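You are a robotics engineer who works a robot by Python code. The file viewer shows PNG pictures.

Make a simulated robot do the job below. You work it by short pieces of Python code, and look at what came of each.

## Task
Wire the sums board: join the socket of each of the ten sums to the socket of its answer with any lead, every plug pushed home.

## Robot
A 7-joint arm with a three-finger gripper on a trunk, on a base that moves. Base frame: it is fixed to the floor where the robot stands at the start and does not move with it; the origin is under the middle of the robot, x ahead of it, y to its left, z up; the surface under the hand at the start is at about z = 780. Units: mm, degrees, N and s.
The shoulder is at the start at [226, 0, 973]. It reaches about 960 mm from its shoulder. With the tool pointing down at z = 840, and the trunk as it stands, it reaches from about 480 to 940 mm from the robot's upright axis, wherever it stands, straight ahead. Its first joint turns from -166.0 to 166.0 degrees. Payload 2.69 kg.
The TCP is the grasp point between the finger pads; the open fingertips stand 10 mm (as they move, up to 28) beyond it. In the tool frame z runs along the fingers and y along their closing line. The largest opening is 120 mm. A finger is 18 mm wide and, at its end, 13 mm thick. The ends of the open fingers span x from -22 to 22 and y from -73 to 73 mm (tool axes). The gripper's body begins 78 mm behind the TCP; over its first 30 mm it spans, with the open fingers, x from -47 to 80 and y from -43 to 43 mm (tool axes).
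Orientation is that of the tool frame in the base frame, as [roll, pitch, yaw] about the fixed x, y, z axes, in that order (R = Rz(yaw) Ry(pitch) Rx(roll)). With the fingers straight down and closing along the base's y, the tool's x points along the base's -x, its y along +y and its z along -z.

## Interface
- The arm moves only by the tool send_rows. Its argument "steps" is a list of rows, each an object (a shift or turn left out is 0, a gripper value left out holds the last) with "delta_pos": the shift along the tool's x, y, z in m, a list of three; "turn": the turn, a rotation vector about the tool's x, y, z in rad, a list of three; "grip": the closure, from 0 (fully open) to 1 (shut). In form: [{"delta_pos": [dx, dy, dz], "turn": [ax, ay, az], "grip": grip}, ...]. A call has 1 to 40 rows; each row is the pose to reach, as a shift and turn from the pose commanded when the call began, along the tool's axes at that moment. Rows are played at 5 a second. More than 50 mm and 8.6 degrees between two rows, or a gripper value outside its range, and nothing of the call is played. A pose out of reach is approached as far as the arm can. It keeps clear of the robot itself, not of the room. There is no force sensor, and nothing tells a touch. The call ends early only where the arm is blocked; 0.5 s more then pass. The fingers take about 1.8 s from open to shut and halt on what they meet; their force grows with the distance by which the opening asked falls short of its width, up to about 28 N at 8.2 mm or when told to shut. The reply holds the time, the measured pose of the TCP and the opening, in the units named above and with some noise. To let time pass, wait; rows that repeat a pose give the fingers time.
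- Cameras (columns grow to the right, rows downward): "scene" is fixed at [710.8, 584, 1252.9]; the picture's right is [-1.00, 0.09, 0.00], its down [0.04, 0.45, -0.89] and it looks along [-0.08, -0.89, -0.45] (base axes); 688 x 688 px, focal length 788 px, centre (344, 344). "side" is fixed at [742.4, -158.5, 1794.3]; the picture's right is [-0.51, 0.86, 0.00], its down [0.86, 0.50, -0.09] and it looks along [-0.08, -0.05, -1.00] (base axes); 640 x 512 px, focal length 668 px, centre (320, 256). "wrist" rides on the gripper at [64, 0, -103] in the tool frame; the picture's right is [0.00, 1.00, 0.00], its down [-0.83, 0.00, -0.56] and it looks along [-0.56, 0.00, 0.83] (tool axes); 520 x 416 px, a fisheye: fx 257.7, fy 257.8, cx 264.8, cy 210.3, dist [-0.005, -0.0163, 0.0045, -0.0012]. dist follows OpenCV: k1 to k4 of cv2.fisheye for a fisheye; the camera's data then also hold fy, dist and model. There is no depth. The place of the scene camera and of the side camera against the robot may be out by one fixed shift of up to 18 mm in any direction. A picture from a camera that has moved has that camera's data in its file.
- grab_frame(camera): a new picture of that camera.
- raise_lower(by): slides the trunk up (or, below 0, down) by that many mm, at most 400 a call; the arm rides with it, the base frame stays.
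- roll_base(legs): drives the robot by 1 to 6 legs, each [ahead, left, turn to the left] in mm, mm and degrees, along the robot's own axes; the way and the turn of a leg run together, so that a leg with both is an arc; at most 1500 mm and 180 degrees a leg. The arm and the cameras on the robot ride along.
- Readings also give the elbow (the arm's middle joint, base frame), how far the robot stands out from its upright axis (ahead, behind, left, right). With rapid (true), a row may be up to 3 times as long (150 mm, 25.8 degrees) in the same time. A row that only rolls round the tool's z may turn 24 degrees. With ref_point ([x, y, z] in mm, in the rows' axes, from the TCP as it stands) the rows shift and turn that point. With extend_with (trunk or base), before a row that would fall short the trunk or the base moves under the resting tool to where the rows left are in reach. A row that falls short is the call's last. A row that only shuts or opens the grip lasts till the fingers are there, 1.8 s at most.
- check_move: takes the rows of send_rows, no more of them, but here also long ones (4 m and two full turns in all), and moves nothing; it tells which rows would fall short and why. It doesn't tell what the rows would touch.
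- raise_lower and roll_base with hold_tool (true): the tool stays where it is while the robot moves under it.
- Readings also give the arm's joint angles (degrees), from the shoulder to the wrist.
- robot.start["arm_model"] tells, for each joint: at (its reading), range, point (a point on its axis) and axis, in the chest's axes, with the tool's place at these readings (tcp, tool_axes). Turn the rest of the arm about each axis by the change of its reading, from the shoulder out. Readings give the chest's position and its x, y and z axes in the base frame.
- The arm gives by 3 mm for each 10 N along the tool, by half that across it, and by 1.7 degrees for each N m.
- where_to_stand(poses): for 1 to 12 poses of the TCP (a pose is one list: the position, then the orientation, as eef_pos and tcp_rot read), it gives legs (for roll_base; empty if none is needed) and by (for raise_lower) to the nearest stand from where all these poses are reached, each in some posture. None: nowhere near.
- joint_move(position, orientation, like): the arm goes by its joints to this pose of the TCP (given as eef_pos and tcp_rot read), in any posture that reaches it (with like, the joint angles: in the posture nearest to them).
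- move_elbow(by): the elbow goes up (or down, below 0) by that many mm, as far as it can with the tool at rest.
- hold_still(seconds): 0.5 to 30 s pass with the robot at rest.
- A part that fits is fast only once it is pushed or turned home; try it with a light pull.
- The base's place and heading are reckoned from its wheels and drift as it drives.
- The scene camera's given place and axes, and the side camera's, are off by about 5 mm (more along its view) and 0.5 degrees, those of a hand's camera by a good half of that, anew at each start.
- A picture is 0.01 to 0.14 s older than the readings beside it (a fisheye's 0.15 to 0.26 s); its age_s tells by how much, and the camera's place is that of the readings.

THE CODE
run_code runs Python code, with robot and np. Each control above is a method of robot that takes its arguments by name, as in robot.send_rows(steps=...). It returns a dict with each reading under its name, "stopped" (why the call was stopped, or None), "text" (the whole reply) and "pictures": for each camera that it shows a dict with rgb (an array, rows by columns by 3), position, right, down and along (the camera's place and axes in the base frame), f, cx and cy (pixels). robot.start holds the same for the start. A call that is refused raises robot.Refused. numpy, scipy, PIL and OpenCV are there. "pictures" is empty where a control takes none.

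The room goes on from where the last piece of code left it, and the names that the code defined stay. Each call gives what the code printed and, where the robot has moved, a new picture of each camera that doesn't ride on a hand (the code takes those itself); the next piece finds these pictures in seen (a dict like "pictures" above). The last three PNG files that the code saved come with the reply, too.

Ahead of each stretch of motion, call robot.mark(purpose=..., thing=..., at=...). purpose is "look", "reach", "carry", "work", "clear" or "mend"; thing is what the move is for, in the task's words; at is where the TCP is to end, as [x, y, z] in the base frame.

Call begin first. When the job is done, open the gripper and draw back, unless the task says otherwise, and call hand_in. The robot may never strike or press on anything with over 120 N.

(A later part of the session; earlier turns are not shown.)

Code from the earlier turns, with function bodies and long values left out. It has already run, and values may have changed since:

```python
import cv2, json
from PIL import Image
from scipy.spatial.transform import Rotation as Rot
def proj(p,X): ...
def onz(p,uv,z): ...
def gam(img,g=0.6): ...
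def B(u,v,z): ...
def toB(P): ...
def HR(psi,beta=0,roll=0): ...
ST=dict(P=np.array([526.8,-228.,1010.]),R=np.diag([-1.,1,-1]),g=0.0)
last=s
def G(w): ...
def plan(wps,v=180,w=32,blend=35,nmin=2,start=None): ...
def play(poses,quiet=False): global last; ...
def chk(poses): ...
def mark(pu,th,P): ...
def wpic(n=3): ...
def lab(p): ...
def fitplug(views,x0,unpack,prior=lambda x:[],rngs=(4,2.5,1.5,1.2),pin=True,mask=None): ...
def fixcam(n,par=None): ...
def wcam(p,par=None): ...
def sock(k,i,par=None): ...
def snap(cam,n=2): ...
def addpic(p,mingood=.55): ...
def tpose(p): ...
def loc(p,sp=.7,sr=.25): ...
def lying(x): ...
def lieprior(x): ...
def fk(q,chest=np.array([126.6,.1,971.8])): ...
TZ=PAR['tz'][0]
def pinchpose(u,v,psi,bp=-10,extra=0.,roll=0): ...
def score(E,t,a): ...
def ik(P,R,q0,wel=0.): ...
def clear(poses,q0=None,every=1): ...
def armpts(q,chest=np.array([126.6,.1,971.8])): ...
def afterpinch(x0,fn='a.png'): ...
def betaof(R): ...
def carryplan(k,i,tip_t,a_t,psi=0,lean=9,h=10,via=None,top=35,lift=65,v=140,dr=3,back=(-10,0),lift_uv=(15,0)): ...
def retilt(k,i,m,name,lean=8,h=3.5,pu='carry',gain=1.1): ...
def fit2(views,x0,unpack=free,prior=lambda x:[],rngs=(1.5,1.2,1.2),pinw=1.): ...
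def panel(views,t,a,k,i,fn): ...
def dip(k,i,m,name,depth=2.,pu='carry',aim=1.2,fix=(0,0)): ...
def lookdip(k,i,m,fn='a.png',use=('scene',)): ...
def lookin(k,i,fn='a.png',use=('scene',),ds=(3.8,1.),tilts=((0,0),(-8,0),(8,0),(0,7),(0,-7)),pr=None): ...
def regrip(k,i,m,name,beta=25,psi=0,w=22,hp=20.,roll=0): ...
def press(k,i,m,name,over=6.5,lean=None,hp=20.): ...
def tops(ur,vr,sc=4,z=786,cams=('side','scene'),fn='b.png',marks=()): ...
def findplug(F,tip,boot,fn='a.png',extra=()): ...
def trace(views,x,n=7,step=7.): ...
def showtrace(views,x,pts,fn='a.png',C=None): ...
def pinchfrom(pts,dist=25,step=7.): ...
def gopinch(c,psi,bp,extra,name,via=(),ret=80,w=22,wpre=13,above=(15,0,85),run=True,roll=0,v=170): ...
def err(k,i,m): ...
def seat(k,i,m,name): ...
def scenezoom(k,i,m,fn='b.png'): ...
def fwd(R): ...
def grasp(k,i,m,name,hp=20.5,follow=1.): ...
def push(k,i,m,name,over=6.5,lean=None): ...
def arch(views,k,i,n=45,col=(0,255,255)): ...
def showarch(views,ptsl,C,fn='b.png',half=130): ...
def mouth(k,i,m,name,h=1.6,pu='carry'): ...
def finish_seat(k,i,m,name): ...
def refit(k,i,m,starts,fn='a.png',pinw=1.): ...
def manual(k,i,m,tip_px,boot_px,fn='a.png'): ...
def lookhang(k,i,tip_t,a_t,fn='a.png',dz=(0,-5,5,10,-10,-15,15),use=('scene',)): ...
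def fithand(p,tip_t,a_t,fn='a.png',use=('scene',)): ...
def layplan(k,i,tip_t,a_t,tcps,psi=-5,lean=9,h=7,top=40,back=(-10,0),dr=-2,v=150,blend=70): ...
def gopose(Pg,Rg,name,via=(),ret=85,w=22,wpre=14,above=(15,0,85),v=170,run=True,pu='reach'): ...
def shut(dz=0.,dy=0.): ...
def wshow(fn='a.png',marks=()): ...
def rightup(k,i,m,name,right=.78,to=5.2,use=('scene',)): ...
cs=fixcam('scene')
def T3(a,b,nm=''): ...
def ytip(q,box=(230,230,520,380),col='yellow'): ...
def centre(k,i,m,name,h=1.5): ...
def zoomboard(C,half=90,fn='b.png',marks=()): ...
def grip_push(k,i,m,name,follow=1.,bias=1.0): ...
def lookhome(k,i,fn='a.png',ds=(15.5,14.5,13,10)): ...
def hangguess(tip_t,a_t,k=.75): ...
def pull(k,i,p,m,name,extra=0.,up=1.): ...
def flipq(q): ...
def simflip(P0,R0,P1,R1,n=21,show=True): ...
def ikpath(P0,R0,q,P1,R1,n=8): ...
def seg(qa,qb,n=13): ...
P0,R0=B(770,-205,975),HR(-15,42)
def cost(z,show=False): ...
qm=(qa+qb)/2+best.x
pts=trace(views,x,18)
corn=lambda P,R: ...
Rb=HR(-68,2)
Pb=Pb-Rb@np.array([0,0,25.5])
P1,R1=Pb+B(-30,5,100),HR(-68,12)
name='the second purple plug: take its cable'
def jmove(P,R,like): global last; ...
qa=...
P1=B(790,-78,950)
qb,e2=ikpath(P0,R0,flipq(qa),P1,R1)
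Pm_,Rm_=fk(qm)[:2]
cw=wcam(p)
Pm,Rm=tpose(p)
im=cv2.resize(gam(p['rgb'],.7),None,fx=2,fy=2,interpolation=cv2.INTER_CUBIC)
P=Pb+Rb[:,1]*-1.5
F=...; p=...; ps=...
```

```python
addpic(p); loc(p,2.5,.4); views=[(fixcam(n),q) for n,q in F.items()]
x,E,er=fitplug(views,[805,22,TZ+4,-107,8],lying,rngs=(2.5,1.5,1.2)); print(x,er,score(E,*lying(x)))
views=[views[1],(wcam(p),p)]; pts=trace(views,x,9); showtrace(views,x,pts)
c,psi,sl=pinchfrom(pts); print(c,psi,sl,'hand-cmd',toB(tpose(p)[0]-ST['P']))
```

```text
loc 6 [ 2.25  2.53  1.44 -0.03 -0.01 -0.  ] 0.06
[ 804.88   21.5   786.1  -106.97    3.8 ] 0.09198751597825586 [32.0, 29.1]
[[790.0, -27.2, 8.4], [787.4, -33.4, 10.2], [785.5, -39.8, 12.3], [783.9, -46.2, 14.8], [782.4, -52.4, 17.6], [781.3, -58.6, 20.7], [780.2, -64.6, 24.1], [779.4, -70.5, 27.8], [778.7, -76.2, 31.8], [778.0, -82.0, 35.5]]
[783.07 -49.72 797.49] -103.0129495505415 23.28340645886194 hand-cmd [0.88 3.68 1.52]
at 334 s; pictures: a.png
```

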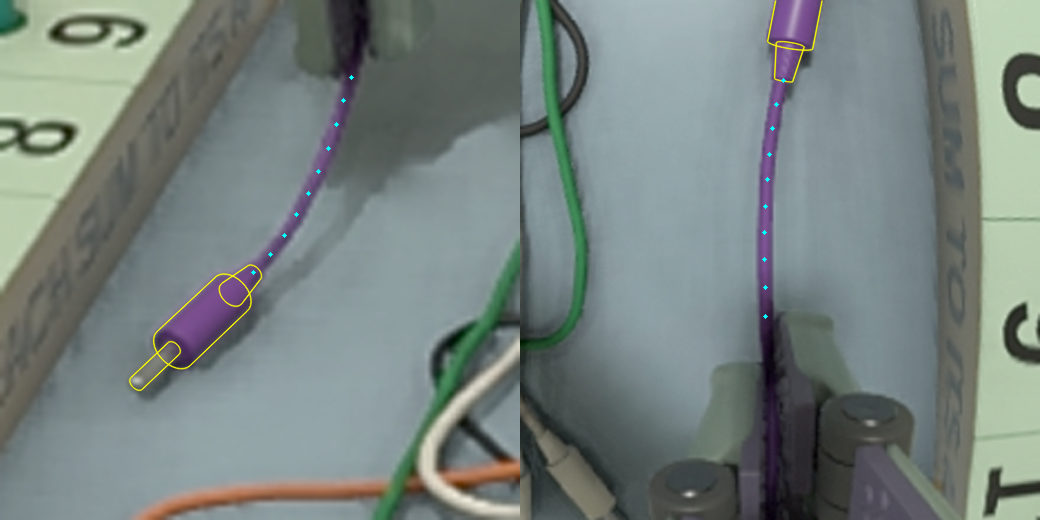

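```python
Rg=HR(-104,2); Pg=B(c[0],c[1],TZ+12.5)-Rg@np.array([0,0,18.])-B(.9,3,.8)
name='the second purple plug: pinch its cable'
ps=[(ST['P'],ST['R'],G(9))]+plan([(B(779,-78,822),Rg,G(12)),(Pg,Rg,G(12))],v=70,blend=15,start=dict(P=ST['P'],R=ST['R'],g=G(11))); print(chk(ps),corn(Pg,Rg)[:,2].min())
mark('reach',name,Pg); play(ps)
p=wpic(2); addpic(p); loc(p,2.5,.4); views=[(fixcam('scene'),snap('scene',4)),(wcam(p),p)]
x,E,er=fitplug(views,x,lying,rngs=(3,1.5,1.2)); pts=trace(views,x,7); showtrace(views,x,pts); Pm,Rm=tpose(p); print(x); print(((pts-Pm)@Rm).round(1))
```

```text
every row is in reach 784.5541702831875
t 336.3 n 10 cmdB [782.32 -52.11 810.81] errB [-0.25 -0.9   1.89] rot [0.  0.  0.1] w 11.0 q [-18.  93.  82.  85. -94. -97.  51.] chest z 971.1
loc 3 [ 2.47  1.67  0.75 -0.06  0.03 -0.03] 0.01
[[790.3, -24.7, 15.4], [785.9, -29.5, 17.8], [784.0, -36.1, 19.3], [782.9, -42.7, 21.5], [781.9, -49.0, 24.3], [782.3, -54.2, 29.0], [782.7, -59.1, 33.9], [783.4, -63.2, 39.5]]
[ 803.31   17.47  770.97 -107.11   30.1 ]
[[ 27.2  -0.4  15.1]
 [ 21.4  -3.6  13. ]
 [ 14.5  -3.8  11.7]
 [  7.8  -3.3   9.8]
 [  1.3  -2.8   7.2]
 [ -3.8  -1.2   2.7]
 [ -8.7   0.4  -2.1]
 [-12.7   2.1  -7.6]]
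at 336 s; pictures: scene, side, a.png
```

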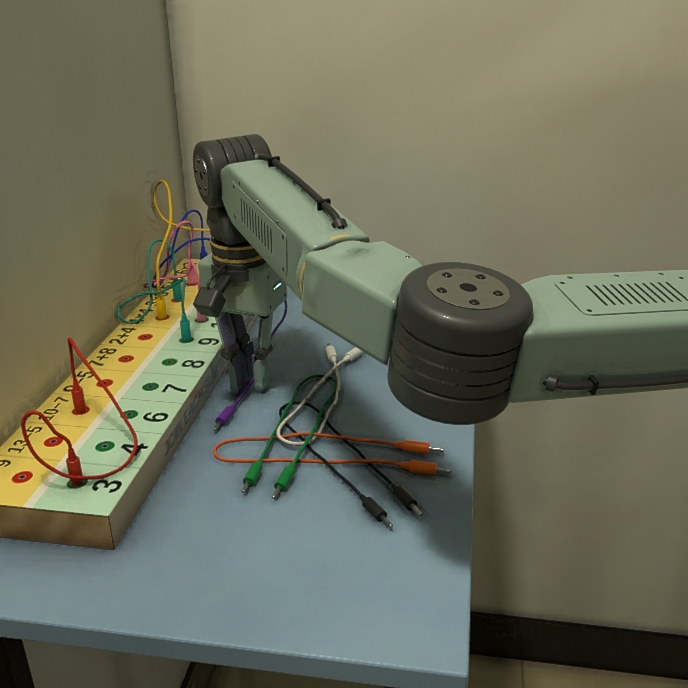

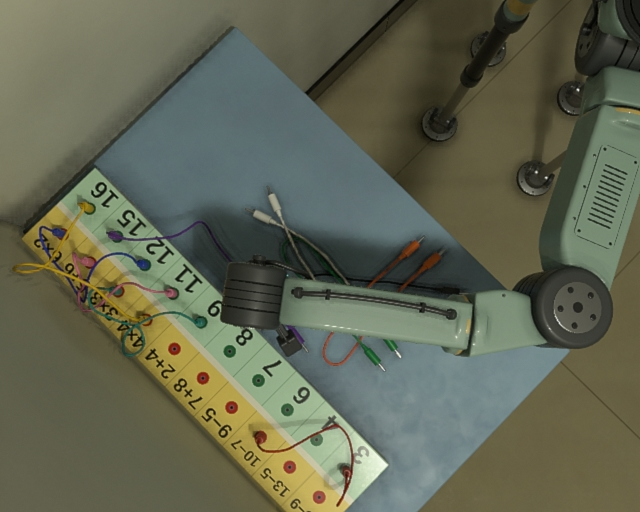

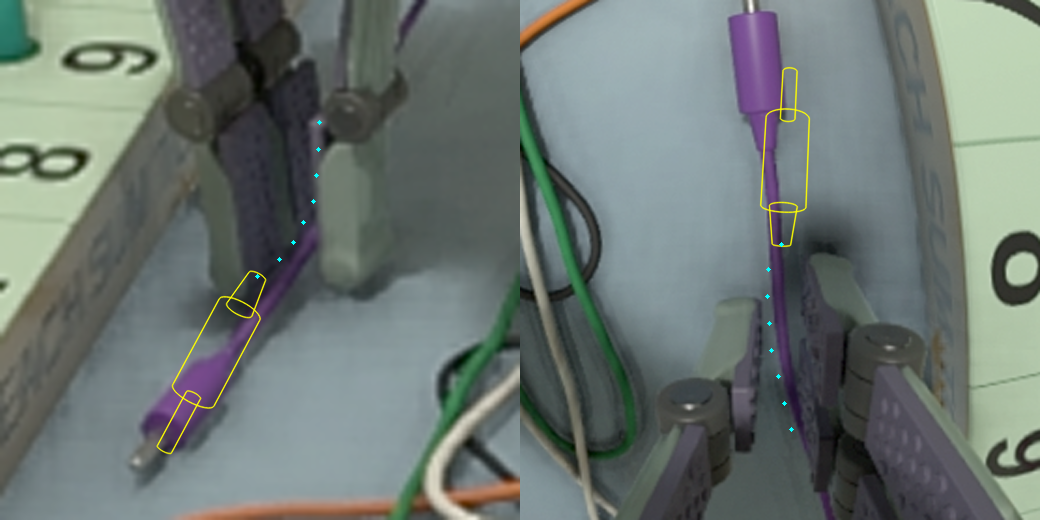

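```python
t_=onz(cs,(215,430),TZ+5); print(toB(t_))
x,E,er=fitplug(views,[*toB(t_),-100,3],lying,prior=lambda x:[k*.5 for k in lieprior(x)],rngs=(5,3,1.5,1.2)); pts=trace(views,x,11); showtrace(views,x,pts); print(x,score(E,*lying(x))); print(((pts-Pm)@Rm).round(1))
c,psi,sl=pinchfrom(pts); print(c,psi,sl,toB(Pm-ST['P']))
```

```text
[[797.39  50.1  786.12]]
Traceback (most recent call last):
  File "code175", line 2, in <module>
    x,E,er=fitplug(views,[*toB(t_),-100,3],lying,prior=lambda x:[k*.5 for k in lieprior(x)],rngs=(5,3,1.5,1.2)); pts=trace(views,x,11); showtrace(views,x,pts); print(x,score(E,*lying(x))); print(((pts-Pm)@Rm).round(1))
           ~~~~~~~^^^^^^^^^^^^^^^^^^^^^^^^^^^^^^^^^^^^^^^^^^^^^^^^^^^^^^^^^^^^^^^^^^^^^^^^^^^^^^^^^^^^^^^^^^^^^
  File "code10", line 61, in fitplug
    x=np.array(x0,float)
ValueError: setting an array element with a sequence. The requested array has an inhomogeneous shape after 1 dimensions. The detected shape was (3,) + inhomogeneous part.
at 336 s; pictures: none, as the robot has not moved
```

```python
x,E,er=fitplug(views,[797.4,50,TZ+5,-100,3],lying,prior=lambda x:[k*.5 for k in lieprior(x)],rngs=(5,3,1.5,1.2)); pts=trace(views,x,11); showtrace(views,x,pts); print(x,score(E,*lying(x))); print(((pts-Pm)@Rm).round(1))
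c,psi,sl=pinchfrom(pts); print(c,psi,sl,toB(Pm-ST['P']))
```

```text
[[792.3, -1.3, 5.2], [791.3, -8.2, 5.8], [790.3, -15.1, 6.4], [789.0, -21.9, 7.3], [788.0, -28.8, 7.2], [786.6, -35.6, 8.1], [785.6, -42.4, 9.4], [784.7, -49.2, 11.0], [783.7, -56.0, 12.3], [782.7, -62.9, 11.9], [782.0, -69.5, 9.8], [781.3, -74.5, 4.9]]
[799.63  49.2  787.09 -98.25  -0.88] [27.6, 32.2]
[[ 50.8  -4.1  24.5]
 [ 43.8  -3.4  24.2]
 [ 36.9  -2.8  23.8]
 [ 29.9  -2.4  23.1]
 [ 23.   -1.7  23.5]
 [ 16.   -1.4  22.8]
 [  9.1  -0.7  21.8]
 [  2.3  -0.1  20.4]
 [ -4.6   0.6  19.4]
 [-11.5   1.3  20.1]
 [-18.1   2.3  22.4]
 [-22.9   2.7  27.5]]
[788.4  -25.83 788.36] -99.8210798649513 5.274792277383461 [2.03 1.43 1.82]
at 336 s; pictures: a.png
```

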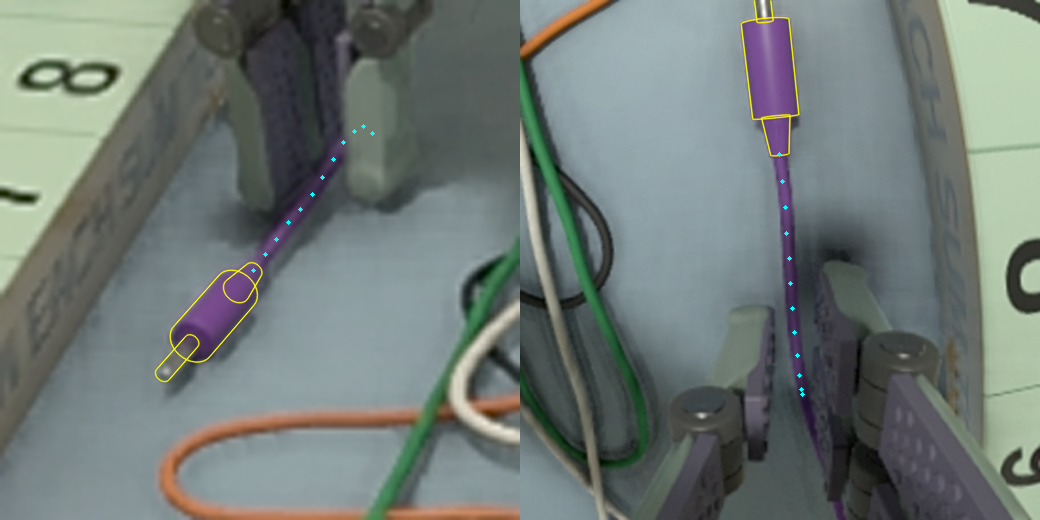

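```python
Pg,Rg=pinchpose(c[0],c[1],-99,-7,1.); Pg=Pg-B(1.3,1.5,1.)
ps=plan([(Pg,Rg,G(12))],v=50); mark('reach',name,Pg); play(ps)
p=wpic(2); addpic(p); loc(p,2.5,.4); views=[(fixcam('scene'),snap('scene',4)),(wcam(p),p)]
x,E,er=fitplug(views,x,lying,prior=lambda x:[k*.5 for k in lieprior(x)],rngs=(5,3,1.5,1.2)); pts=trace(views,x,5); showtrace(views,x,pts); Pm,Rm=tpose(p); print(x,score(E,*lying(x))); pt_=((pts-Pm)@Rm); print(pt_.round(1))
```

```text
t 337.6 n 5 cmdB [786.63 -30.25 807.82] errB [-0.93 -0.44  1.98] rot [-0.28  0.15 -0.09] w 11.0 q [-17.  96.  86.  85. -91. -99.  46.] chest z 973.0
loc 5 [ 2.23  1.38  2.42 -0.04 -0.01 -0.06] 0.04
[[792.1, -0.5, 6.1], [791.8, -7.5, 5.9], [791.2, -14.5, 5.6], [790.6, -21.4, 5.4], [789.7, -28.4, 5.5], [788.7, -35.2, 4.6]]
[796.52  50.3  786.38 -94.99   0.95] [30.2, 38.4]
[[25.9 -0.  27.5]
 [19.   0.8 26.9]
 [12.   1.3 26.3]
 [ 5.   1.8 25.7]
 [-1.9  2.  24.8]
 [-8.9  2.1 24.9]]
at 338 s; pictures: scene, side, a.png
```

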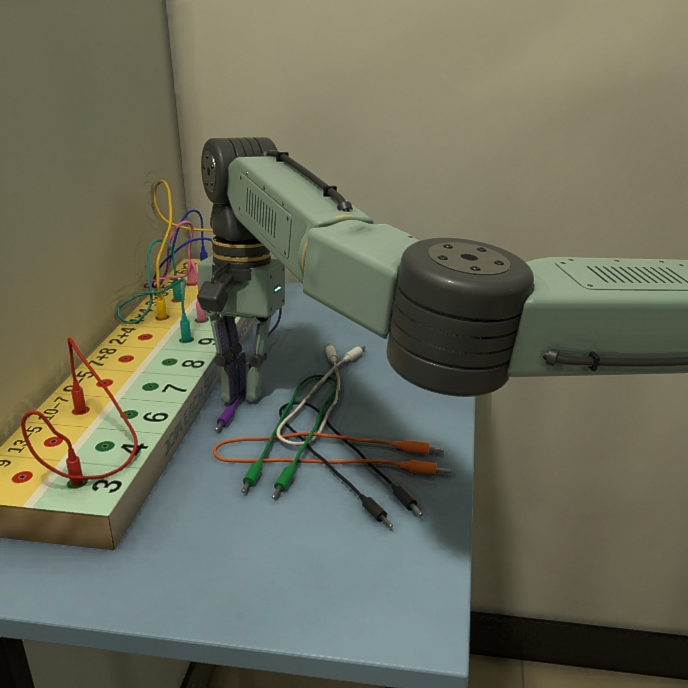

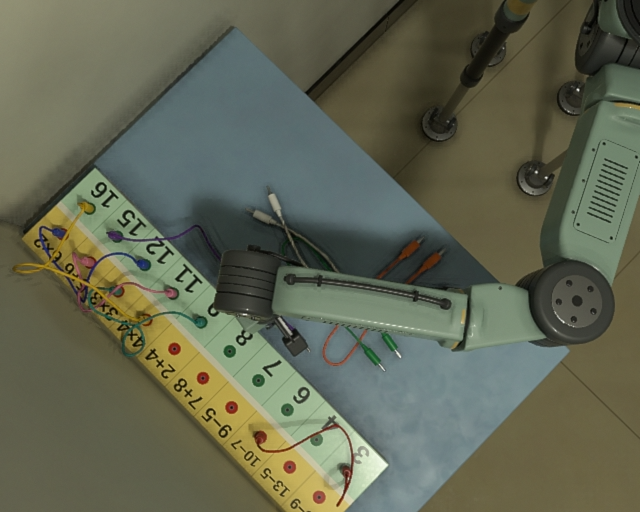

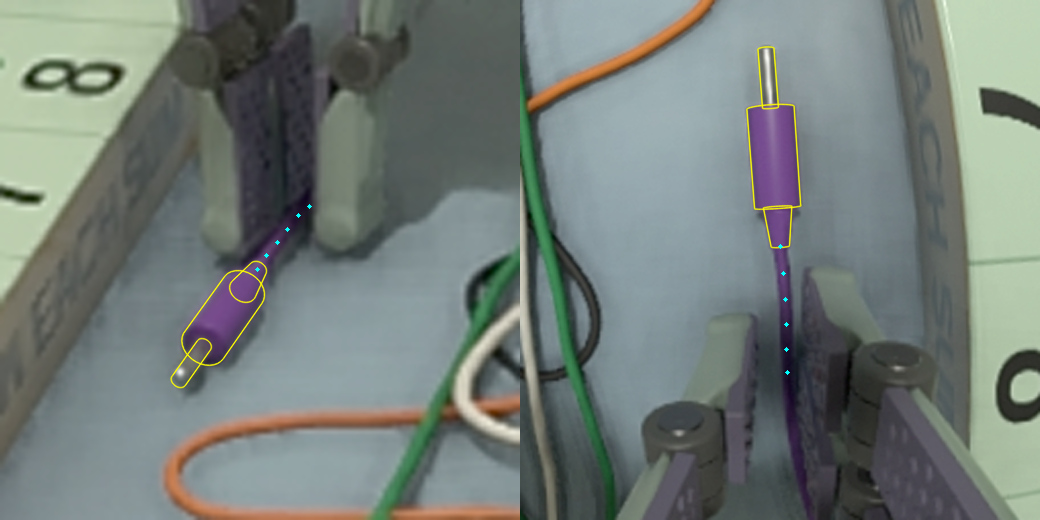

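```python
print(toB(Pm-ST['P']),corn(Pm,Rm)[:,2].min()-TZ)
shut(dz=-3.,dy=1.2)
p=wpic(2); addpic(p); loc(p,2.5,.4); cw=wcam(p); Pm,Rm=tpose(p); t0,a0=lying(x); print(toB(Pm-ST['P']),corn(Pm,Rm)[:,2].min()-TZ)
tip_t,a_t=fithand(p,(t0-Pm)@Rm,a0@Rm)
zoomboard(sock('S',4)+B(-20,-30,35),half=120)
```

```text
[0.92 1.14 3.64] 2.417759797597796
t 339.0 n 4 cmdB [787.82 -30.43 804.82] errB [2.44 0.1  3.38] rot [-0.47 -0.43  0.04] w 2.8 q [-17.  96.  86.  84. -91. -98.  46.] chest z 973.0
loc 4 [ 2.16  1.19  3.18 -0.16 -0.09  0.04] 0.01
[2.89 1.28 5.32] 1.236747208621182
wrist [75.98 -7.18 31.92  0.11 -0.13] 40.7
stereo [76.06 -7.16 31.83  0.11 -0.12] [43.9, 38.8]
at 339 s; pictures: scene, side, a.png, b.png
```

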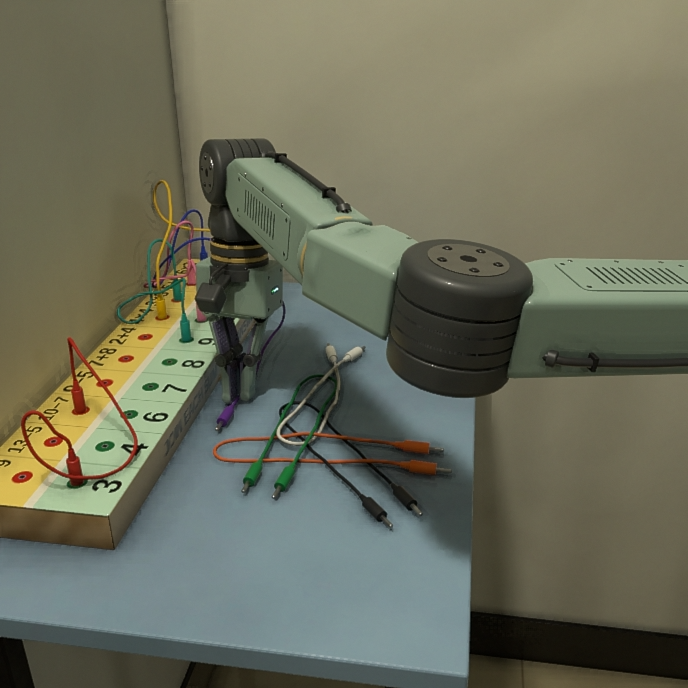

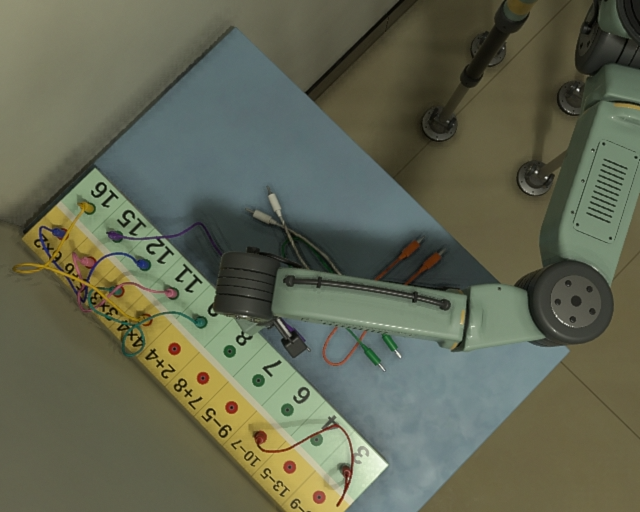

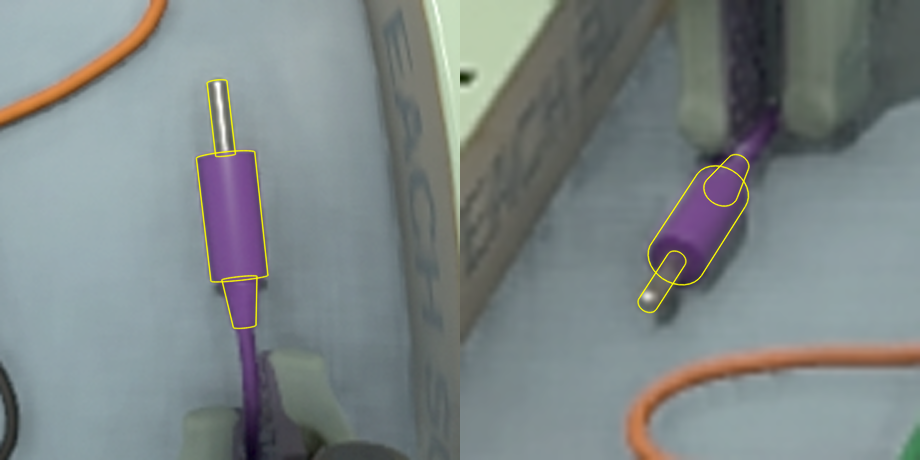

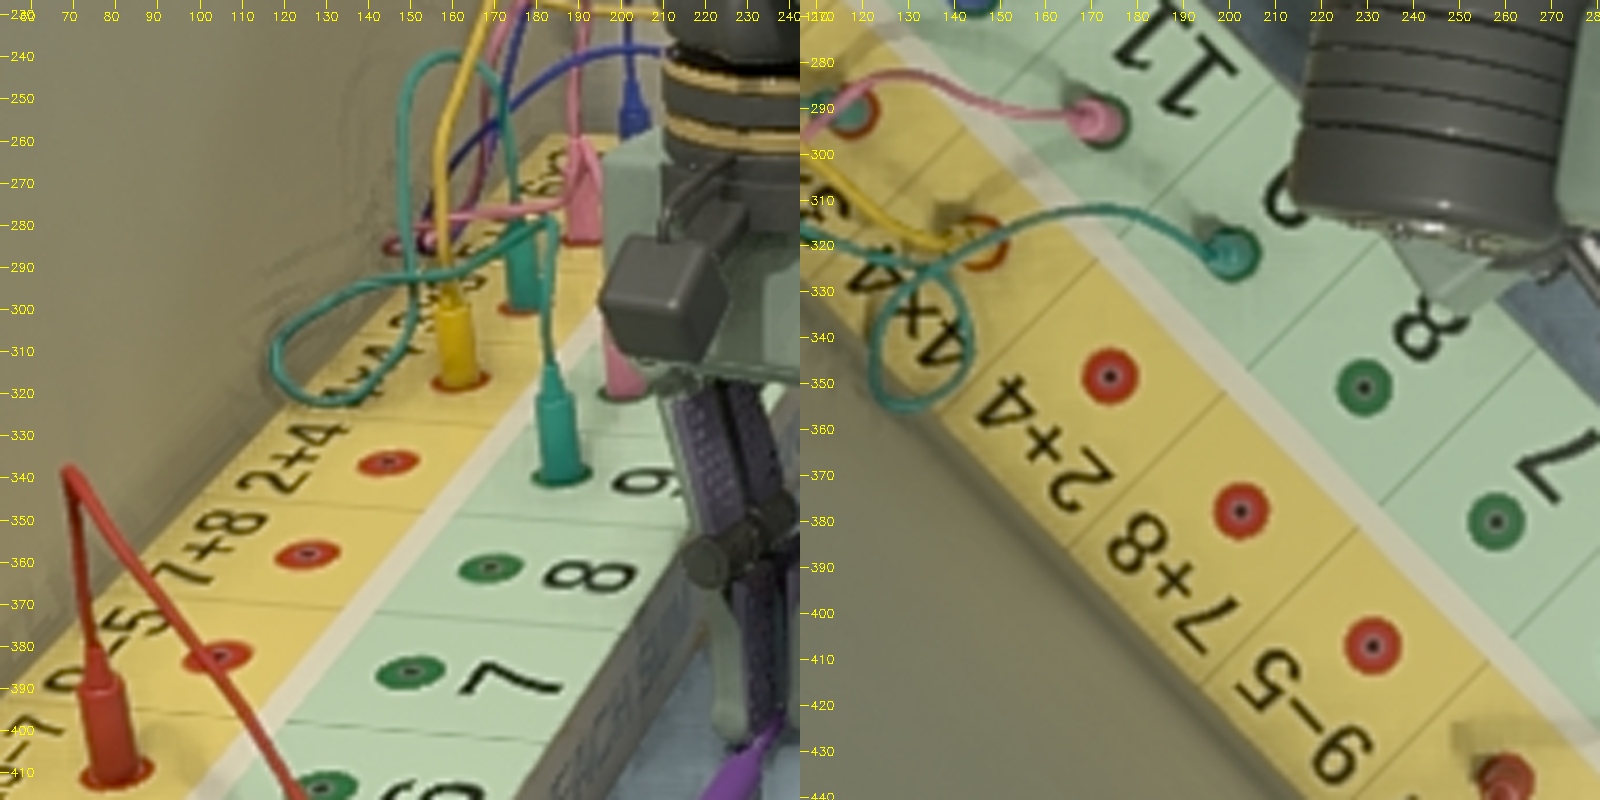

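```python
tg,ag=hangguess(tip_t,a_t,.8)
name='the second purple plug to the socket of 7+8'
ps,tip2,a2=carryplan('S',4,tg,ag,psi=0,top=90,lean=9,h=8,dr=6,via=[(825,-25,955),(903,-55,985)],lift=85,lift_uv=(-3,-20),back=(-7,-3),v=150)
mark('carry',name,ps[-1][0]); play(ps); m=lookhang('S',4,tip2,a2)
Image.fromarray(cv2.resize(gam(m['p']['rgb'],.75),None,fx=2,fy=2,interpolation=cv2.INTER_CUBIC)).save('b.png')
```

```text
beta 68 rows 26 every row is in reach
clearance {'side': (283, 'hand'), 'back': (24, 'hand'), 'table': (7, 'hand')} q end [-26.  85.  82. 105. -24. -71. -63.] ik err 0.0
t 344.5 n 26 cmdB [922.77 -34.17 912.59] errB [-2.11 -0.76 -0.29] rot [ 0.15 -0.21  0.02] w 2.8 q [-26.  88.  85. 105. -25. -70. -67.] chest z 972.8
loc 4 [ 0.14  0.83  0.47  0.08 -0.02  0.04] 0.03
wrist only [-3.16  1.98  8.28] [13.31 -1.36] 38.6
stereo     [-0.37  2.06  7.06] [ 9.72 -1.46] [33.3, 39.0] [ 0.05  0.68  0.03 -0.22 -0.67  0.24]
rigid      [-1.1   0.39  8.18] [ 8.86 -0.08]
in tool [75.68 -7.23 39.4 ] [-0.97  0.11 -0.21] hand-cmd [-1.3   0.24  0.16]
at 345 s; pictures: scene, side, a.png, b.png
```

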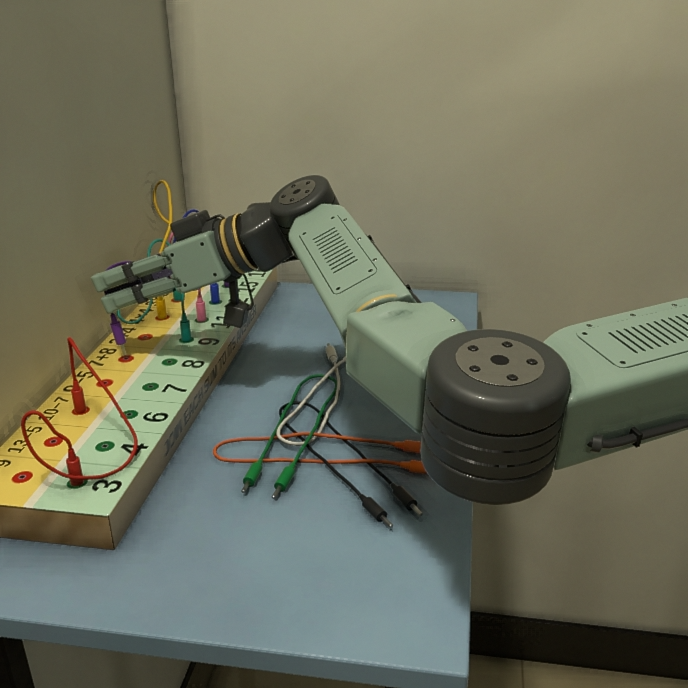

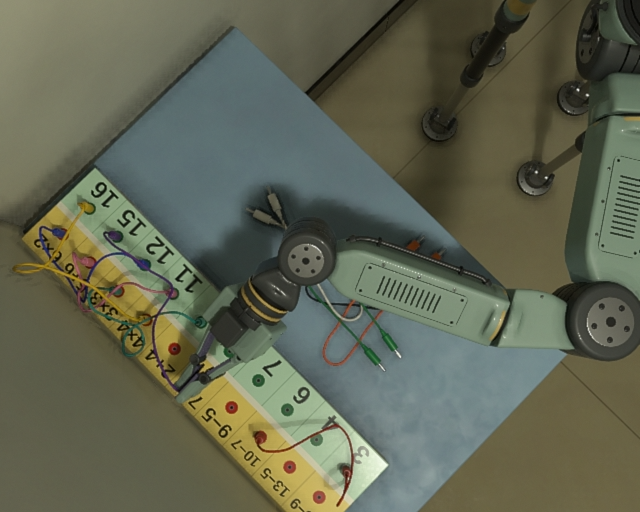

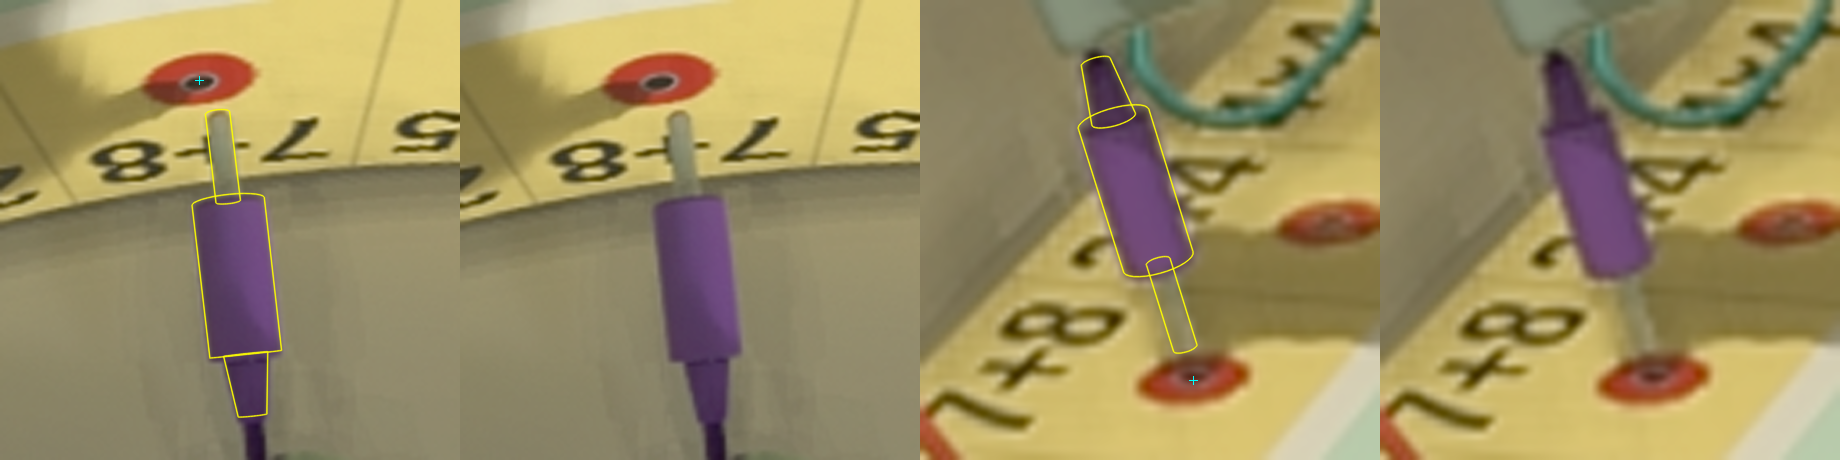

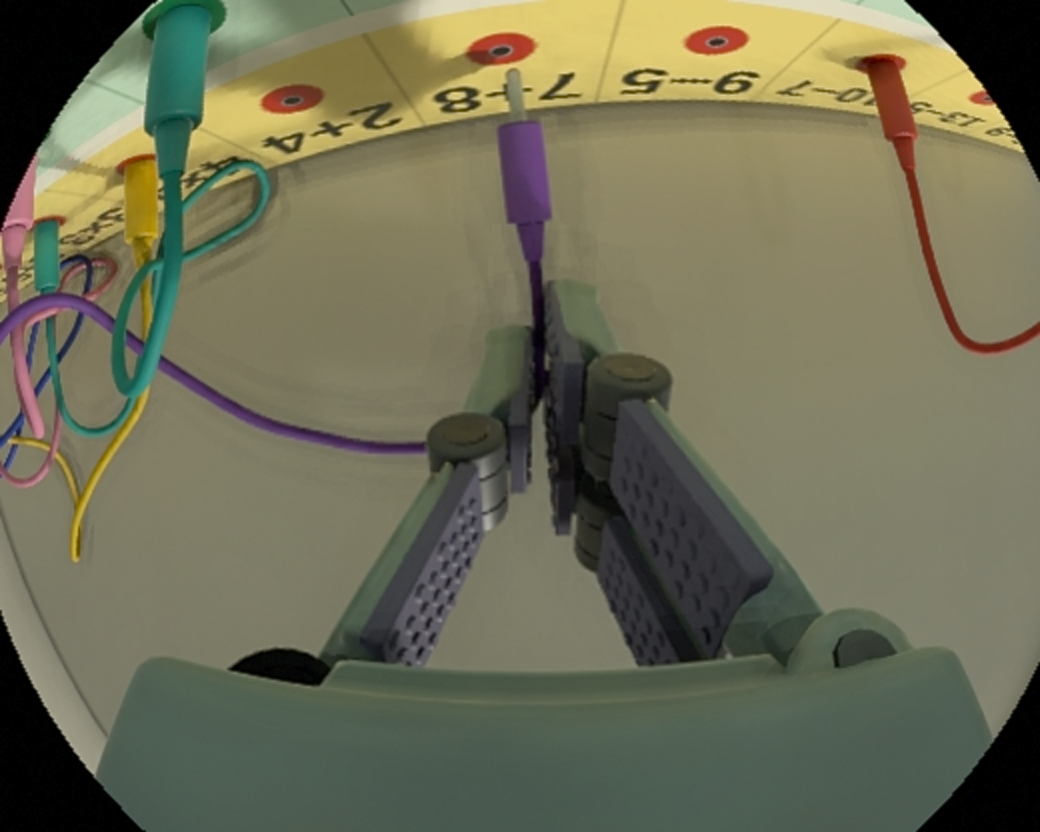

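```python
print(last['elbow'])
m=mouth('S',4,m,name,h=2.0); e=err('S',4,m); print(e)
if np.linalg.norm(e[:2])<1.3 and e[2]>.5: m,ok=finish_seat('S',4,m,name); print(ok)
```

```text
[564.4, 128.7, 966.2]
t 345.7 n 4 cmdB [921.69 -36.19 907.53] errB [ 0.09  0.52 -0.73] rot [ 0.15 -0.21  0.02] w 2.8 q [-26.  88.  85. 105. -24. -70. -67.] chest z 972.8
loc 6 [-0.76  1.5  -0.03  0.08 -0.05  0.01] 0.06
wrist only [-0.01  1.08  1.8 ] [ 6.77 -1.46] 38.6
stereo     [-0.71  1.11  1.31] [10.18 -1.49] [40.5, 37.9] [ 0.06  0.57 -0.03 -0.15 -0.79  0.15]
rigid      [-1.26  1.07  1.28] [ 9.74 -1.44]
in tool [75.45 -7.18 39.91] [-0.97  0.11 -0.2 ] hand-cmd [-1.09  1.31 -0.56]
[-0.5   1.08  1.31]
t 347.0 n 4 cmdB [921.79 -37.21 904.22] errB [-0.    1.12 -0.12] rot [ 0.15 -0.21  0.02] w 2.8 q [-26.  87.  85. 105. -24. -70. -67.] chest z 972.8
loc 5 [-1.01  0.92 -0.31  0.07 -0.11  0.02] 0.04
tip [ 0.25 -0.18 -2.05] lean [ 8.57 -1.47] at the surface [ 0.56 -0.23] [29.0, 32.6]
t 347.8 n 3 cmdB [916.33 -36.29 901.47] errB [-2.12  0.71 -1.17] rot [ 0.19 -0.23  0.11] w 2.8 q [-27.  87.  85. 106. -23. -70. -68.] chest z 972.9
loc 6 [ 1.07  0.15 -0.12  0.03 -0.09 -0.09] 0.06
in hole: depth,tilts,offset [ 3.4  -1.16 -1.49 -0.08 -0.03] [27.5, 29.3]
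hole in tool [69.27 -6.63 42.48] hand-cmd [ 0.11  0.46 -0.66]
True
at 348 s; pictures: scene, side, a.png
```

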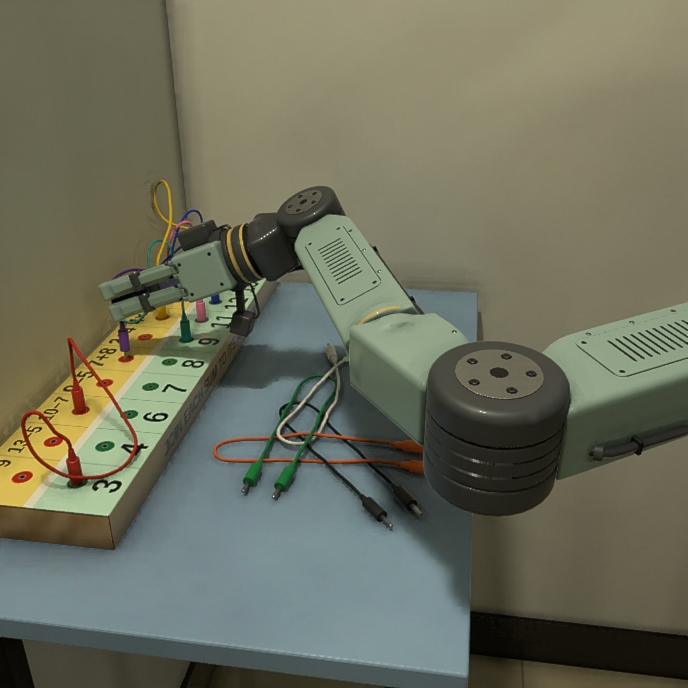

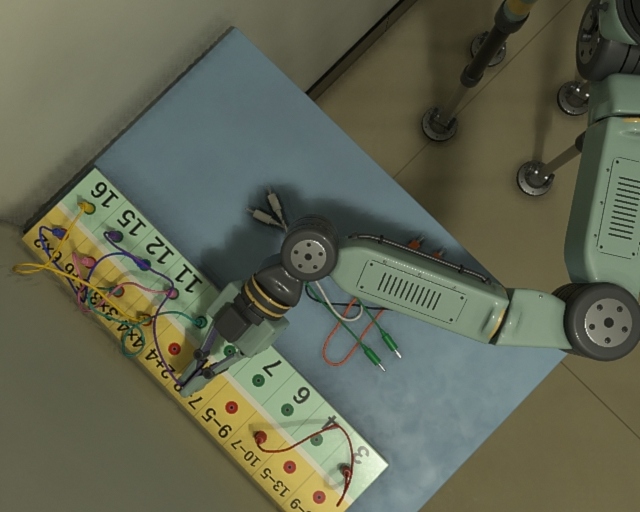

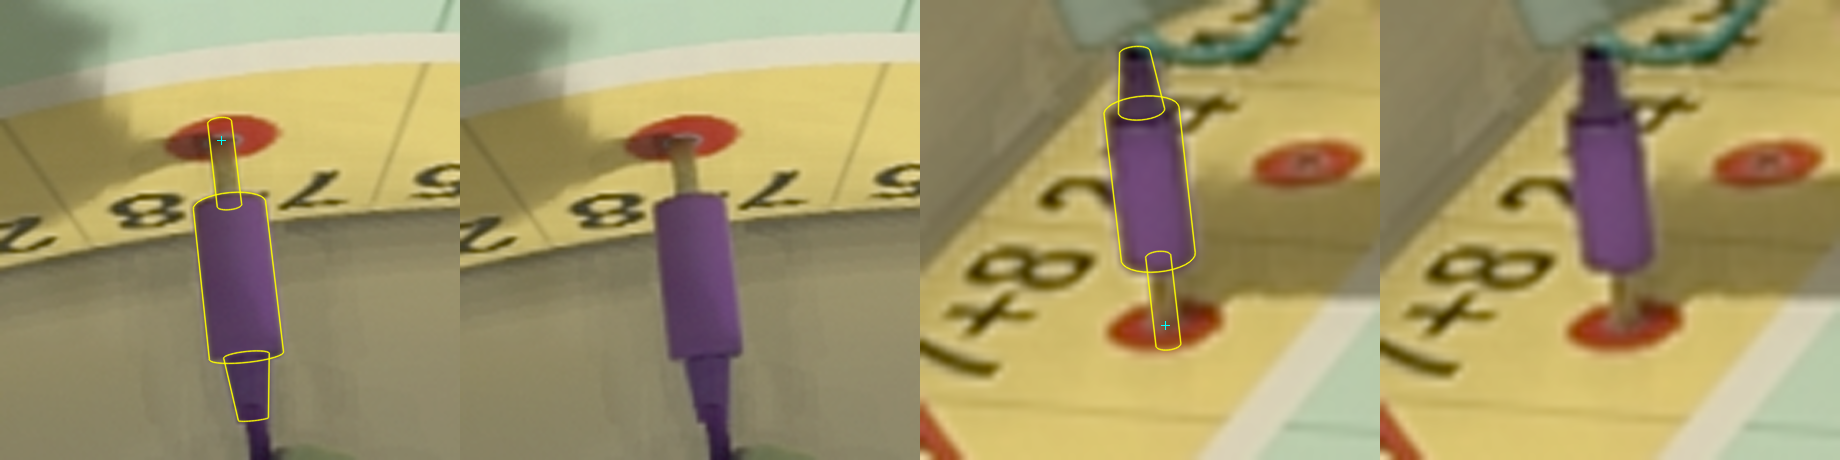

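```python
name='the purple plug in the socket of 7+8'; m=regrip('S',4,m,name,beta=34,psi=0,w=21); scenezoom('S',4,m)
```

```text
every row is in reach
t 350.8 n 11 cmdB [925.08 -32.36 872.18] errB [-0.46  0.1   1.22] rot [ 0.17 -0.1   0.01] w 16.8 q [-17.  92.  77.  82. -64. -81. -50.] chest z 969.5
loc 8 [-0.81  1.05  0.14  0.06 -0.14  0.04] 0.06
in hole: depth,tilts,offset [ 3.36  4.65  0.31  0.03 -0.04] [28.2]
hole in tool [23.78 -0.1  47.21] hand-cmd [-1.57  0.21  0.81]
at 351 s; pictures: scene, side, a.png, b.png
```

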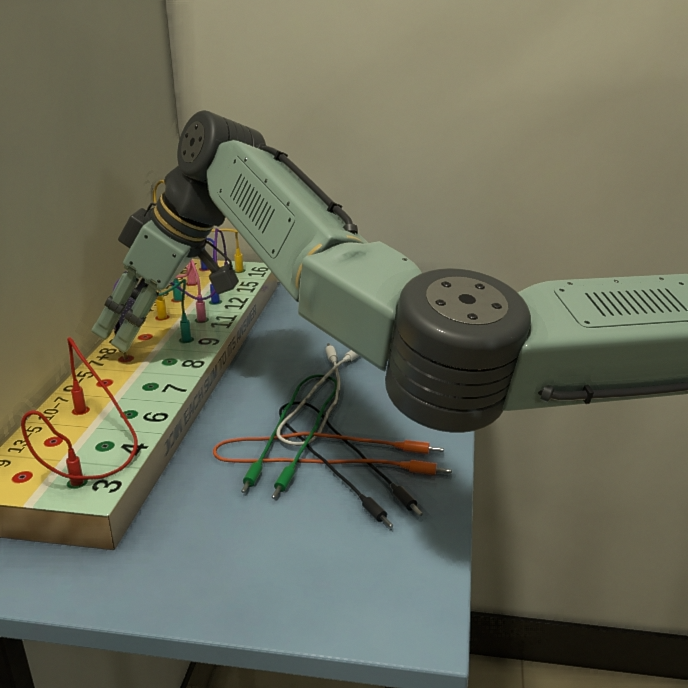

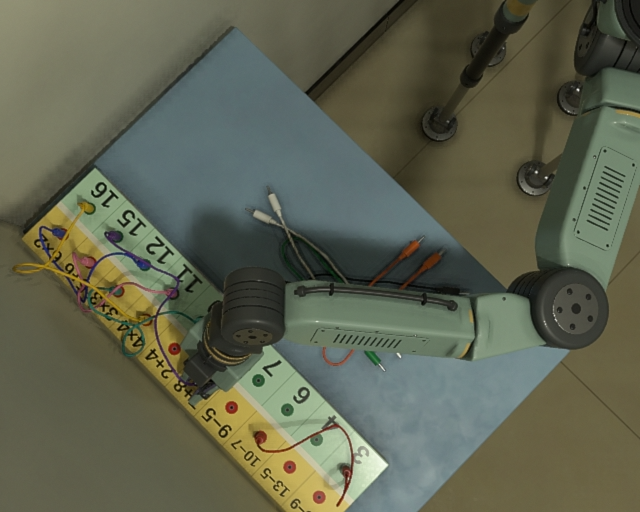

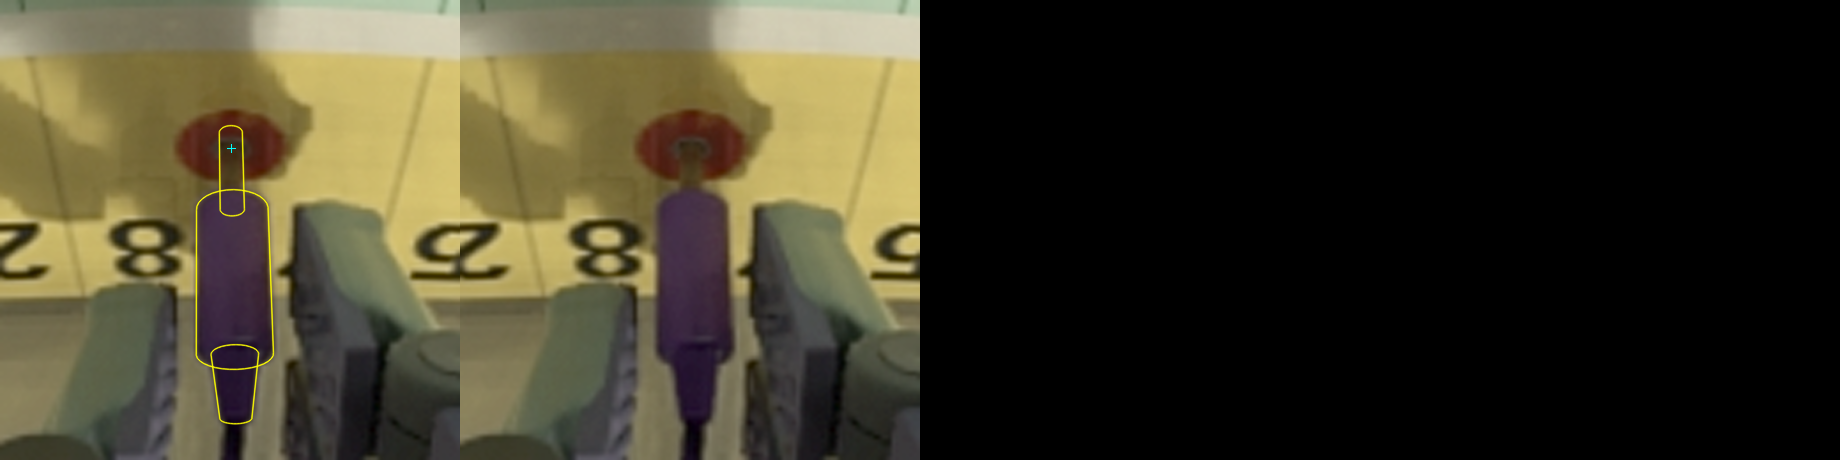

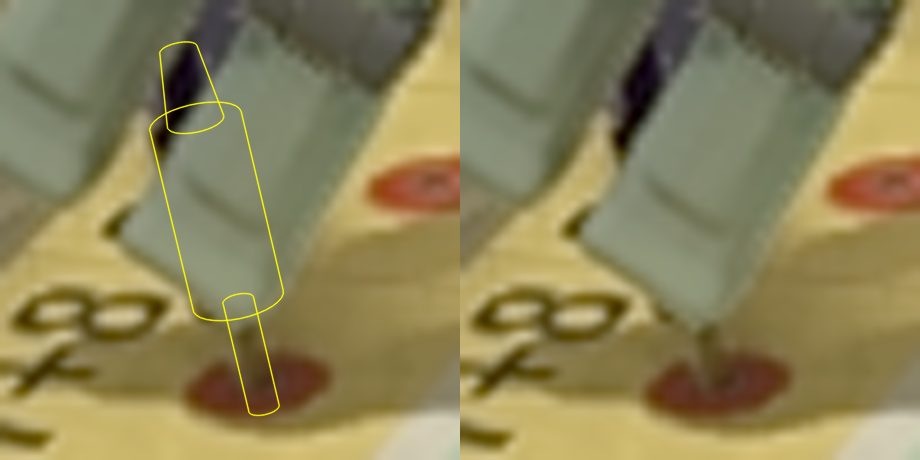

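```python
m,p,x=grip_push('S',4,m,name)
```

```text
shift [ 4.22 -0.   -0.41]
t 352.1 n 4 cmdB [929.3  -32.36 871.78] errB [-0.71  0.3   0.72] rot [ 0.17 -0.1   0.11] w 11.7 q [-17.  92.  77.  81. -64. -80. -49.] chest z 969.5
loc 7 [-0.69  0.66  0.27  0.13 -0.12  0.06] 0.07
in hole: depth,tilts,offset [ 3.36  7.29  1.11  0.01 -0.06] [23.6]
hole in tool [27.43 -0.64 44.42] hand-cmd [-1.17  0.73  0.96]
axis x at z=26,19 and body top 11.1 5.0 [ 2.5  0.1 16.2]
lean 7.292614654995831 side 1.1049196507935162
lean 8.3 gap 11.8
t 353.9 n 8 cmdB [923.68 -32.6  852.54] errB [-1.12  0.32  8.36] rot [ 0.29 -0.31 -0.23] w 11.7 q [-21.  88.  80.  91. -53. -75. -56.] chest z 973.7
loc 8 [-0.99  1.2   1.97  0.1  -0.21 -0.04] 0.1
hand vs cmd [-3.01  0.7   7.32] hole in tool [19.54 -0.35 35.44]
GAP 0.05 [0.15 0.1 ] 10.9
at 354 s; pictures: scene, side, a.png
```

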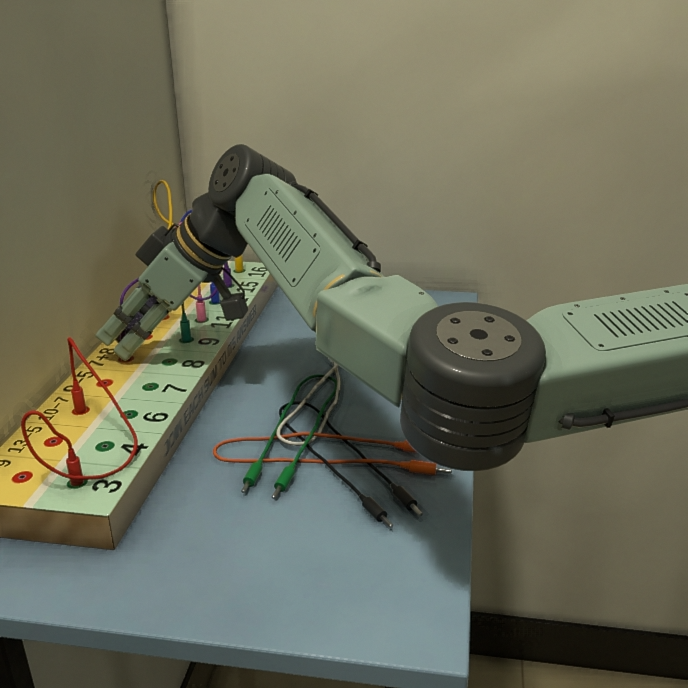

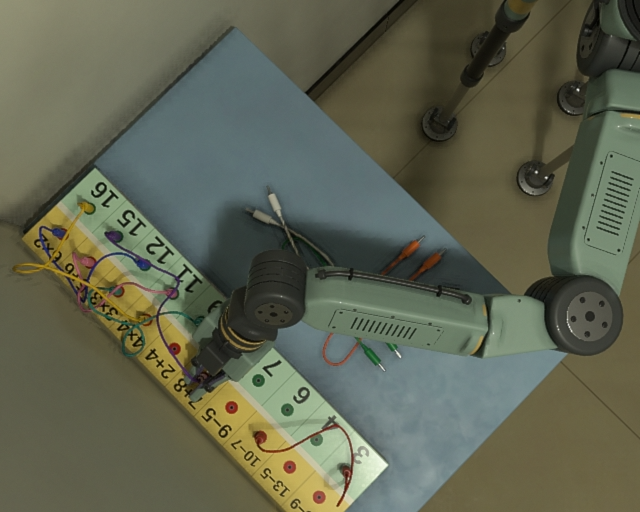

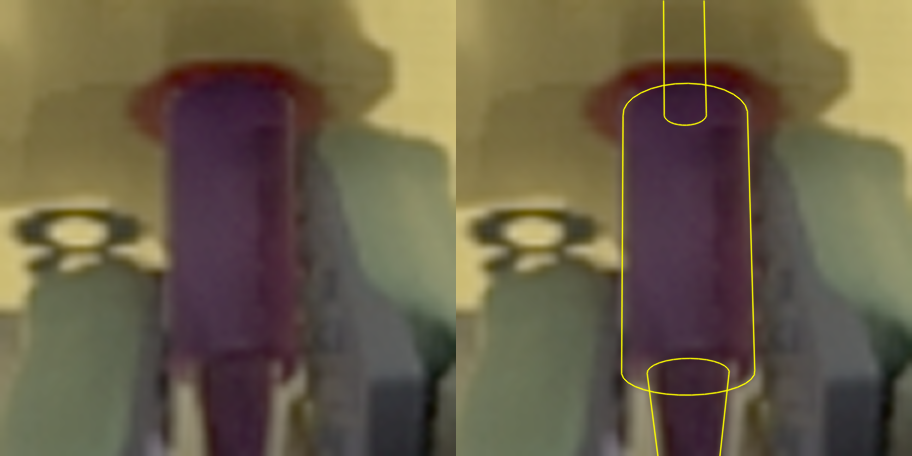

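```python
p,x=pull('S',4,p,m,name,extra=0)
F=tops((500,830),(-260,260),sc=2)
```

```text
t 354.6 n 3 cmdB [921.52 -32.63 859.9 ] errB [1.33 0.43 1.  ] rot [ 0.15 -0.21 -0.37] w 11.7 q [-21.  88.  80.  91. -54. -76. -56.] chest z 975.1
loc 8 [-0.51  1.05 -0.35  0.12 -0.24 -0.04] 0.09
hand vs cmd [-0.69  0.78 -0.03] hole in tool [19.56 -0.37 35.39]
GAP 0.01 [0.09 0.12] 11.5
at 355 s; pictures: scene, side, a.png
```

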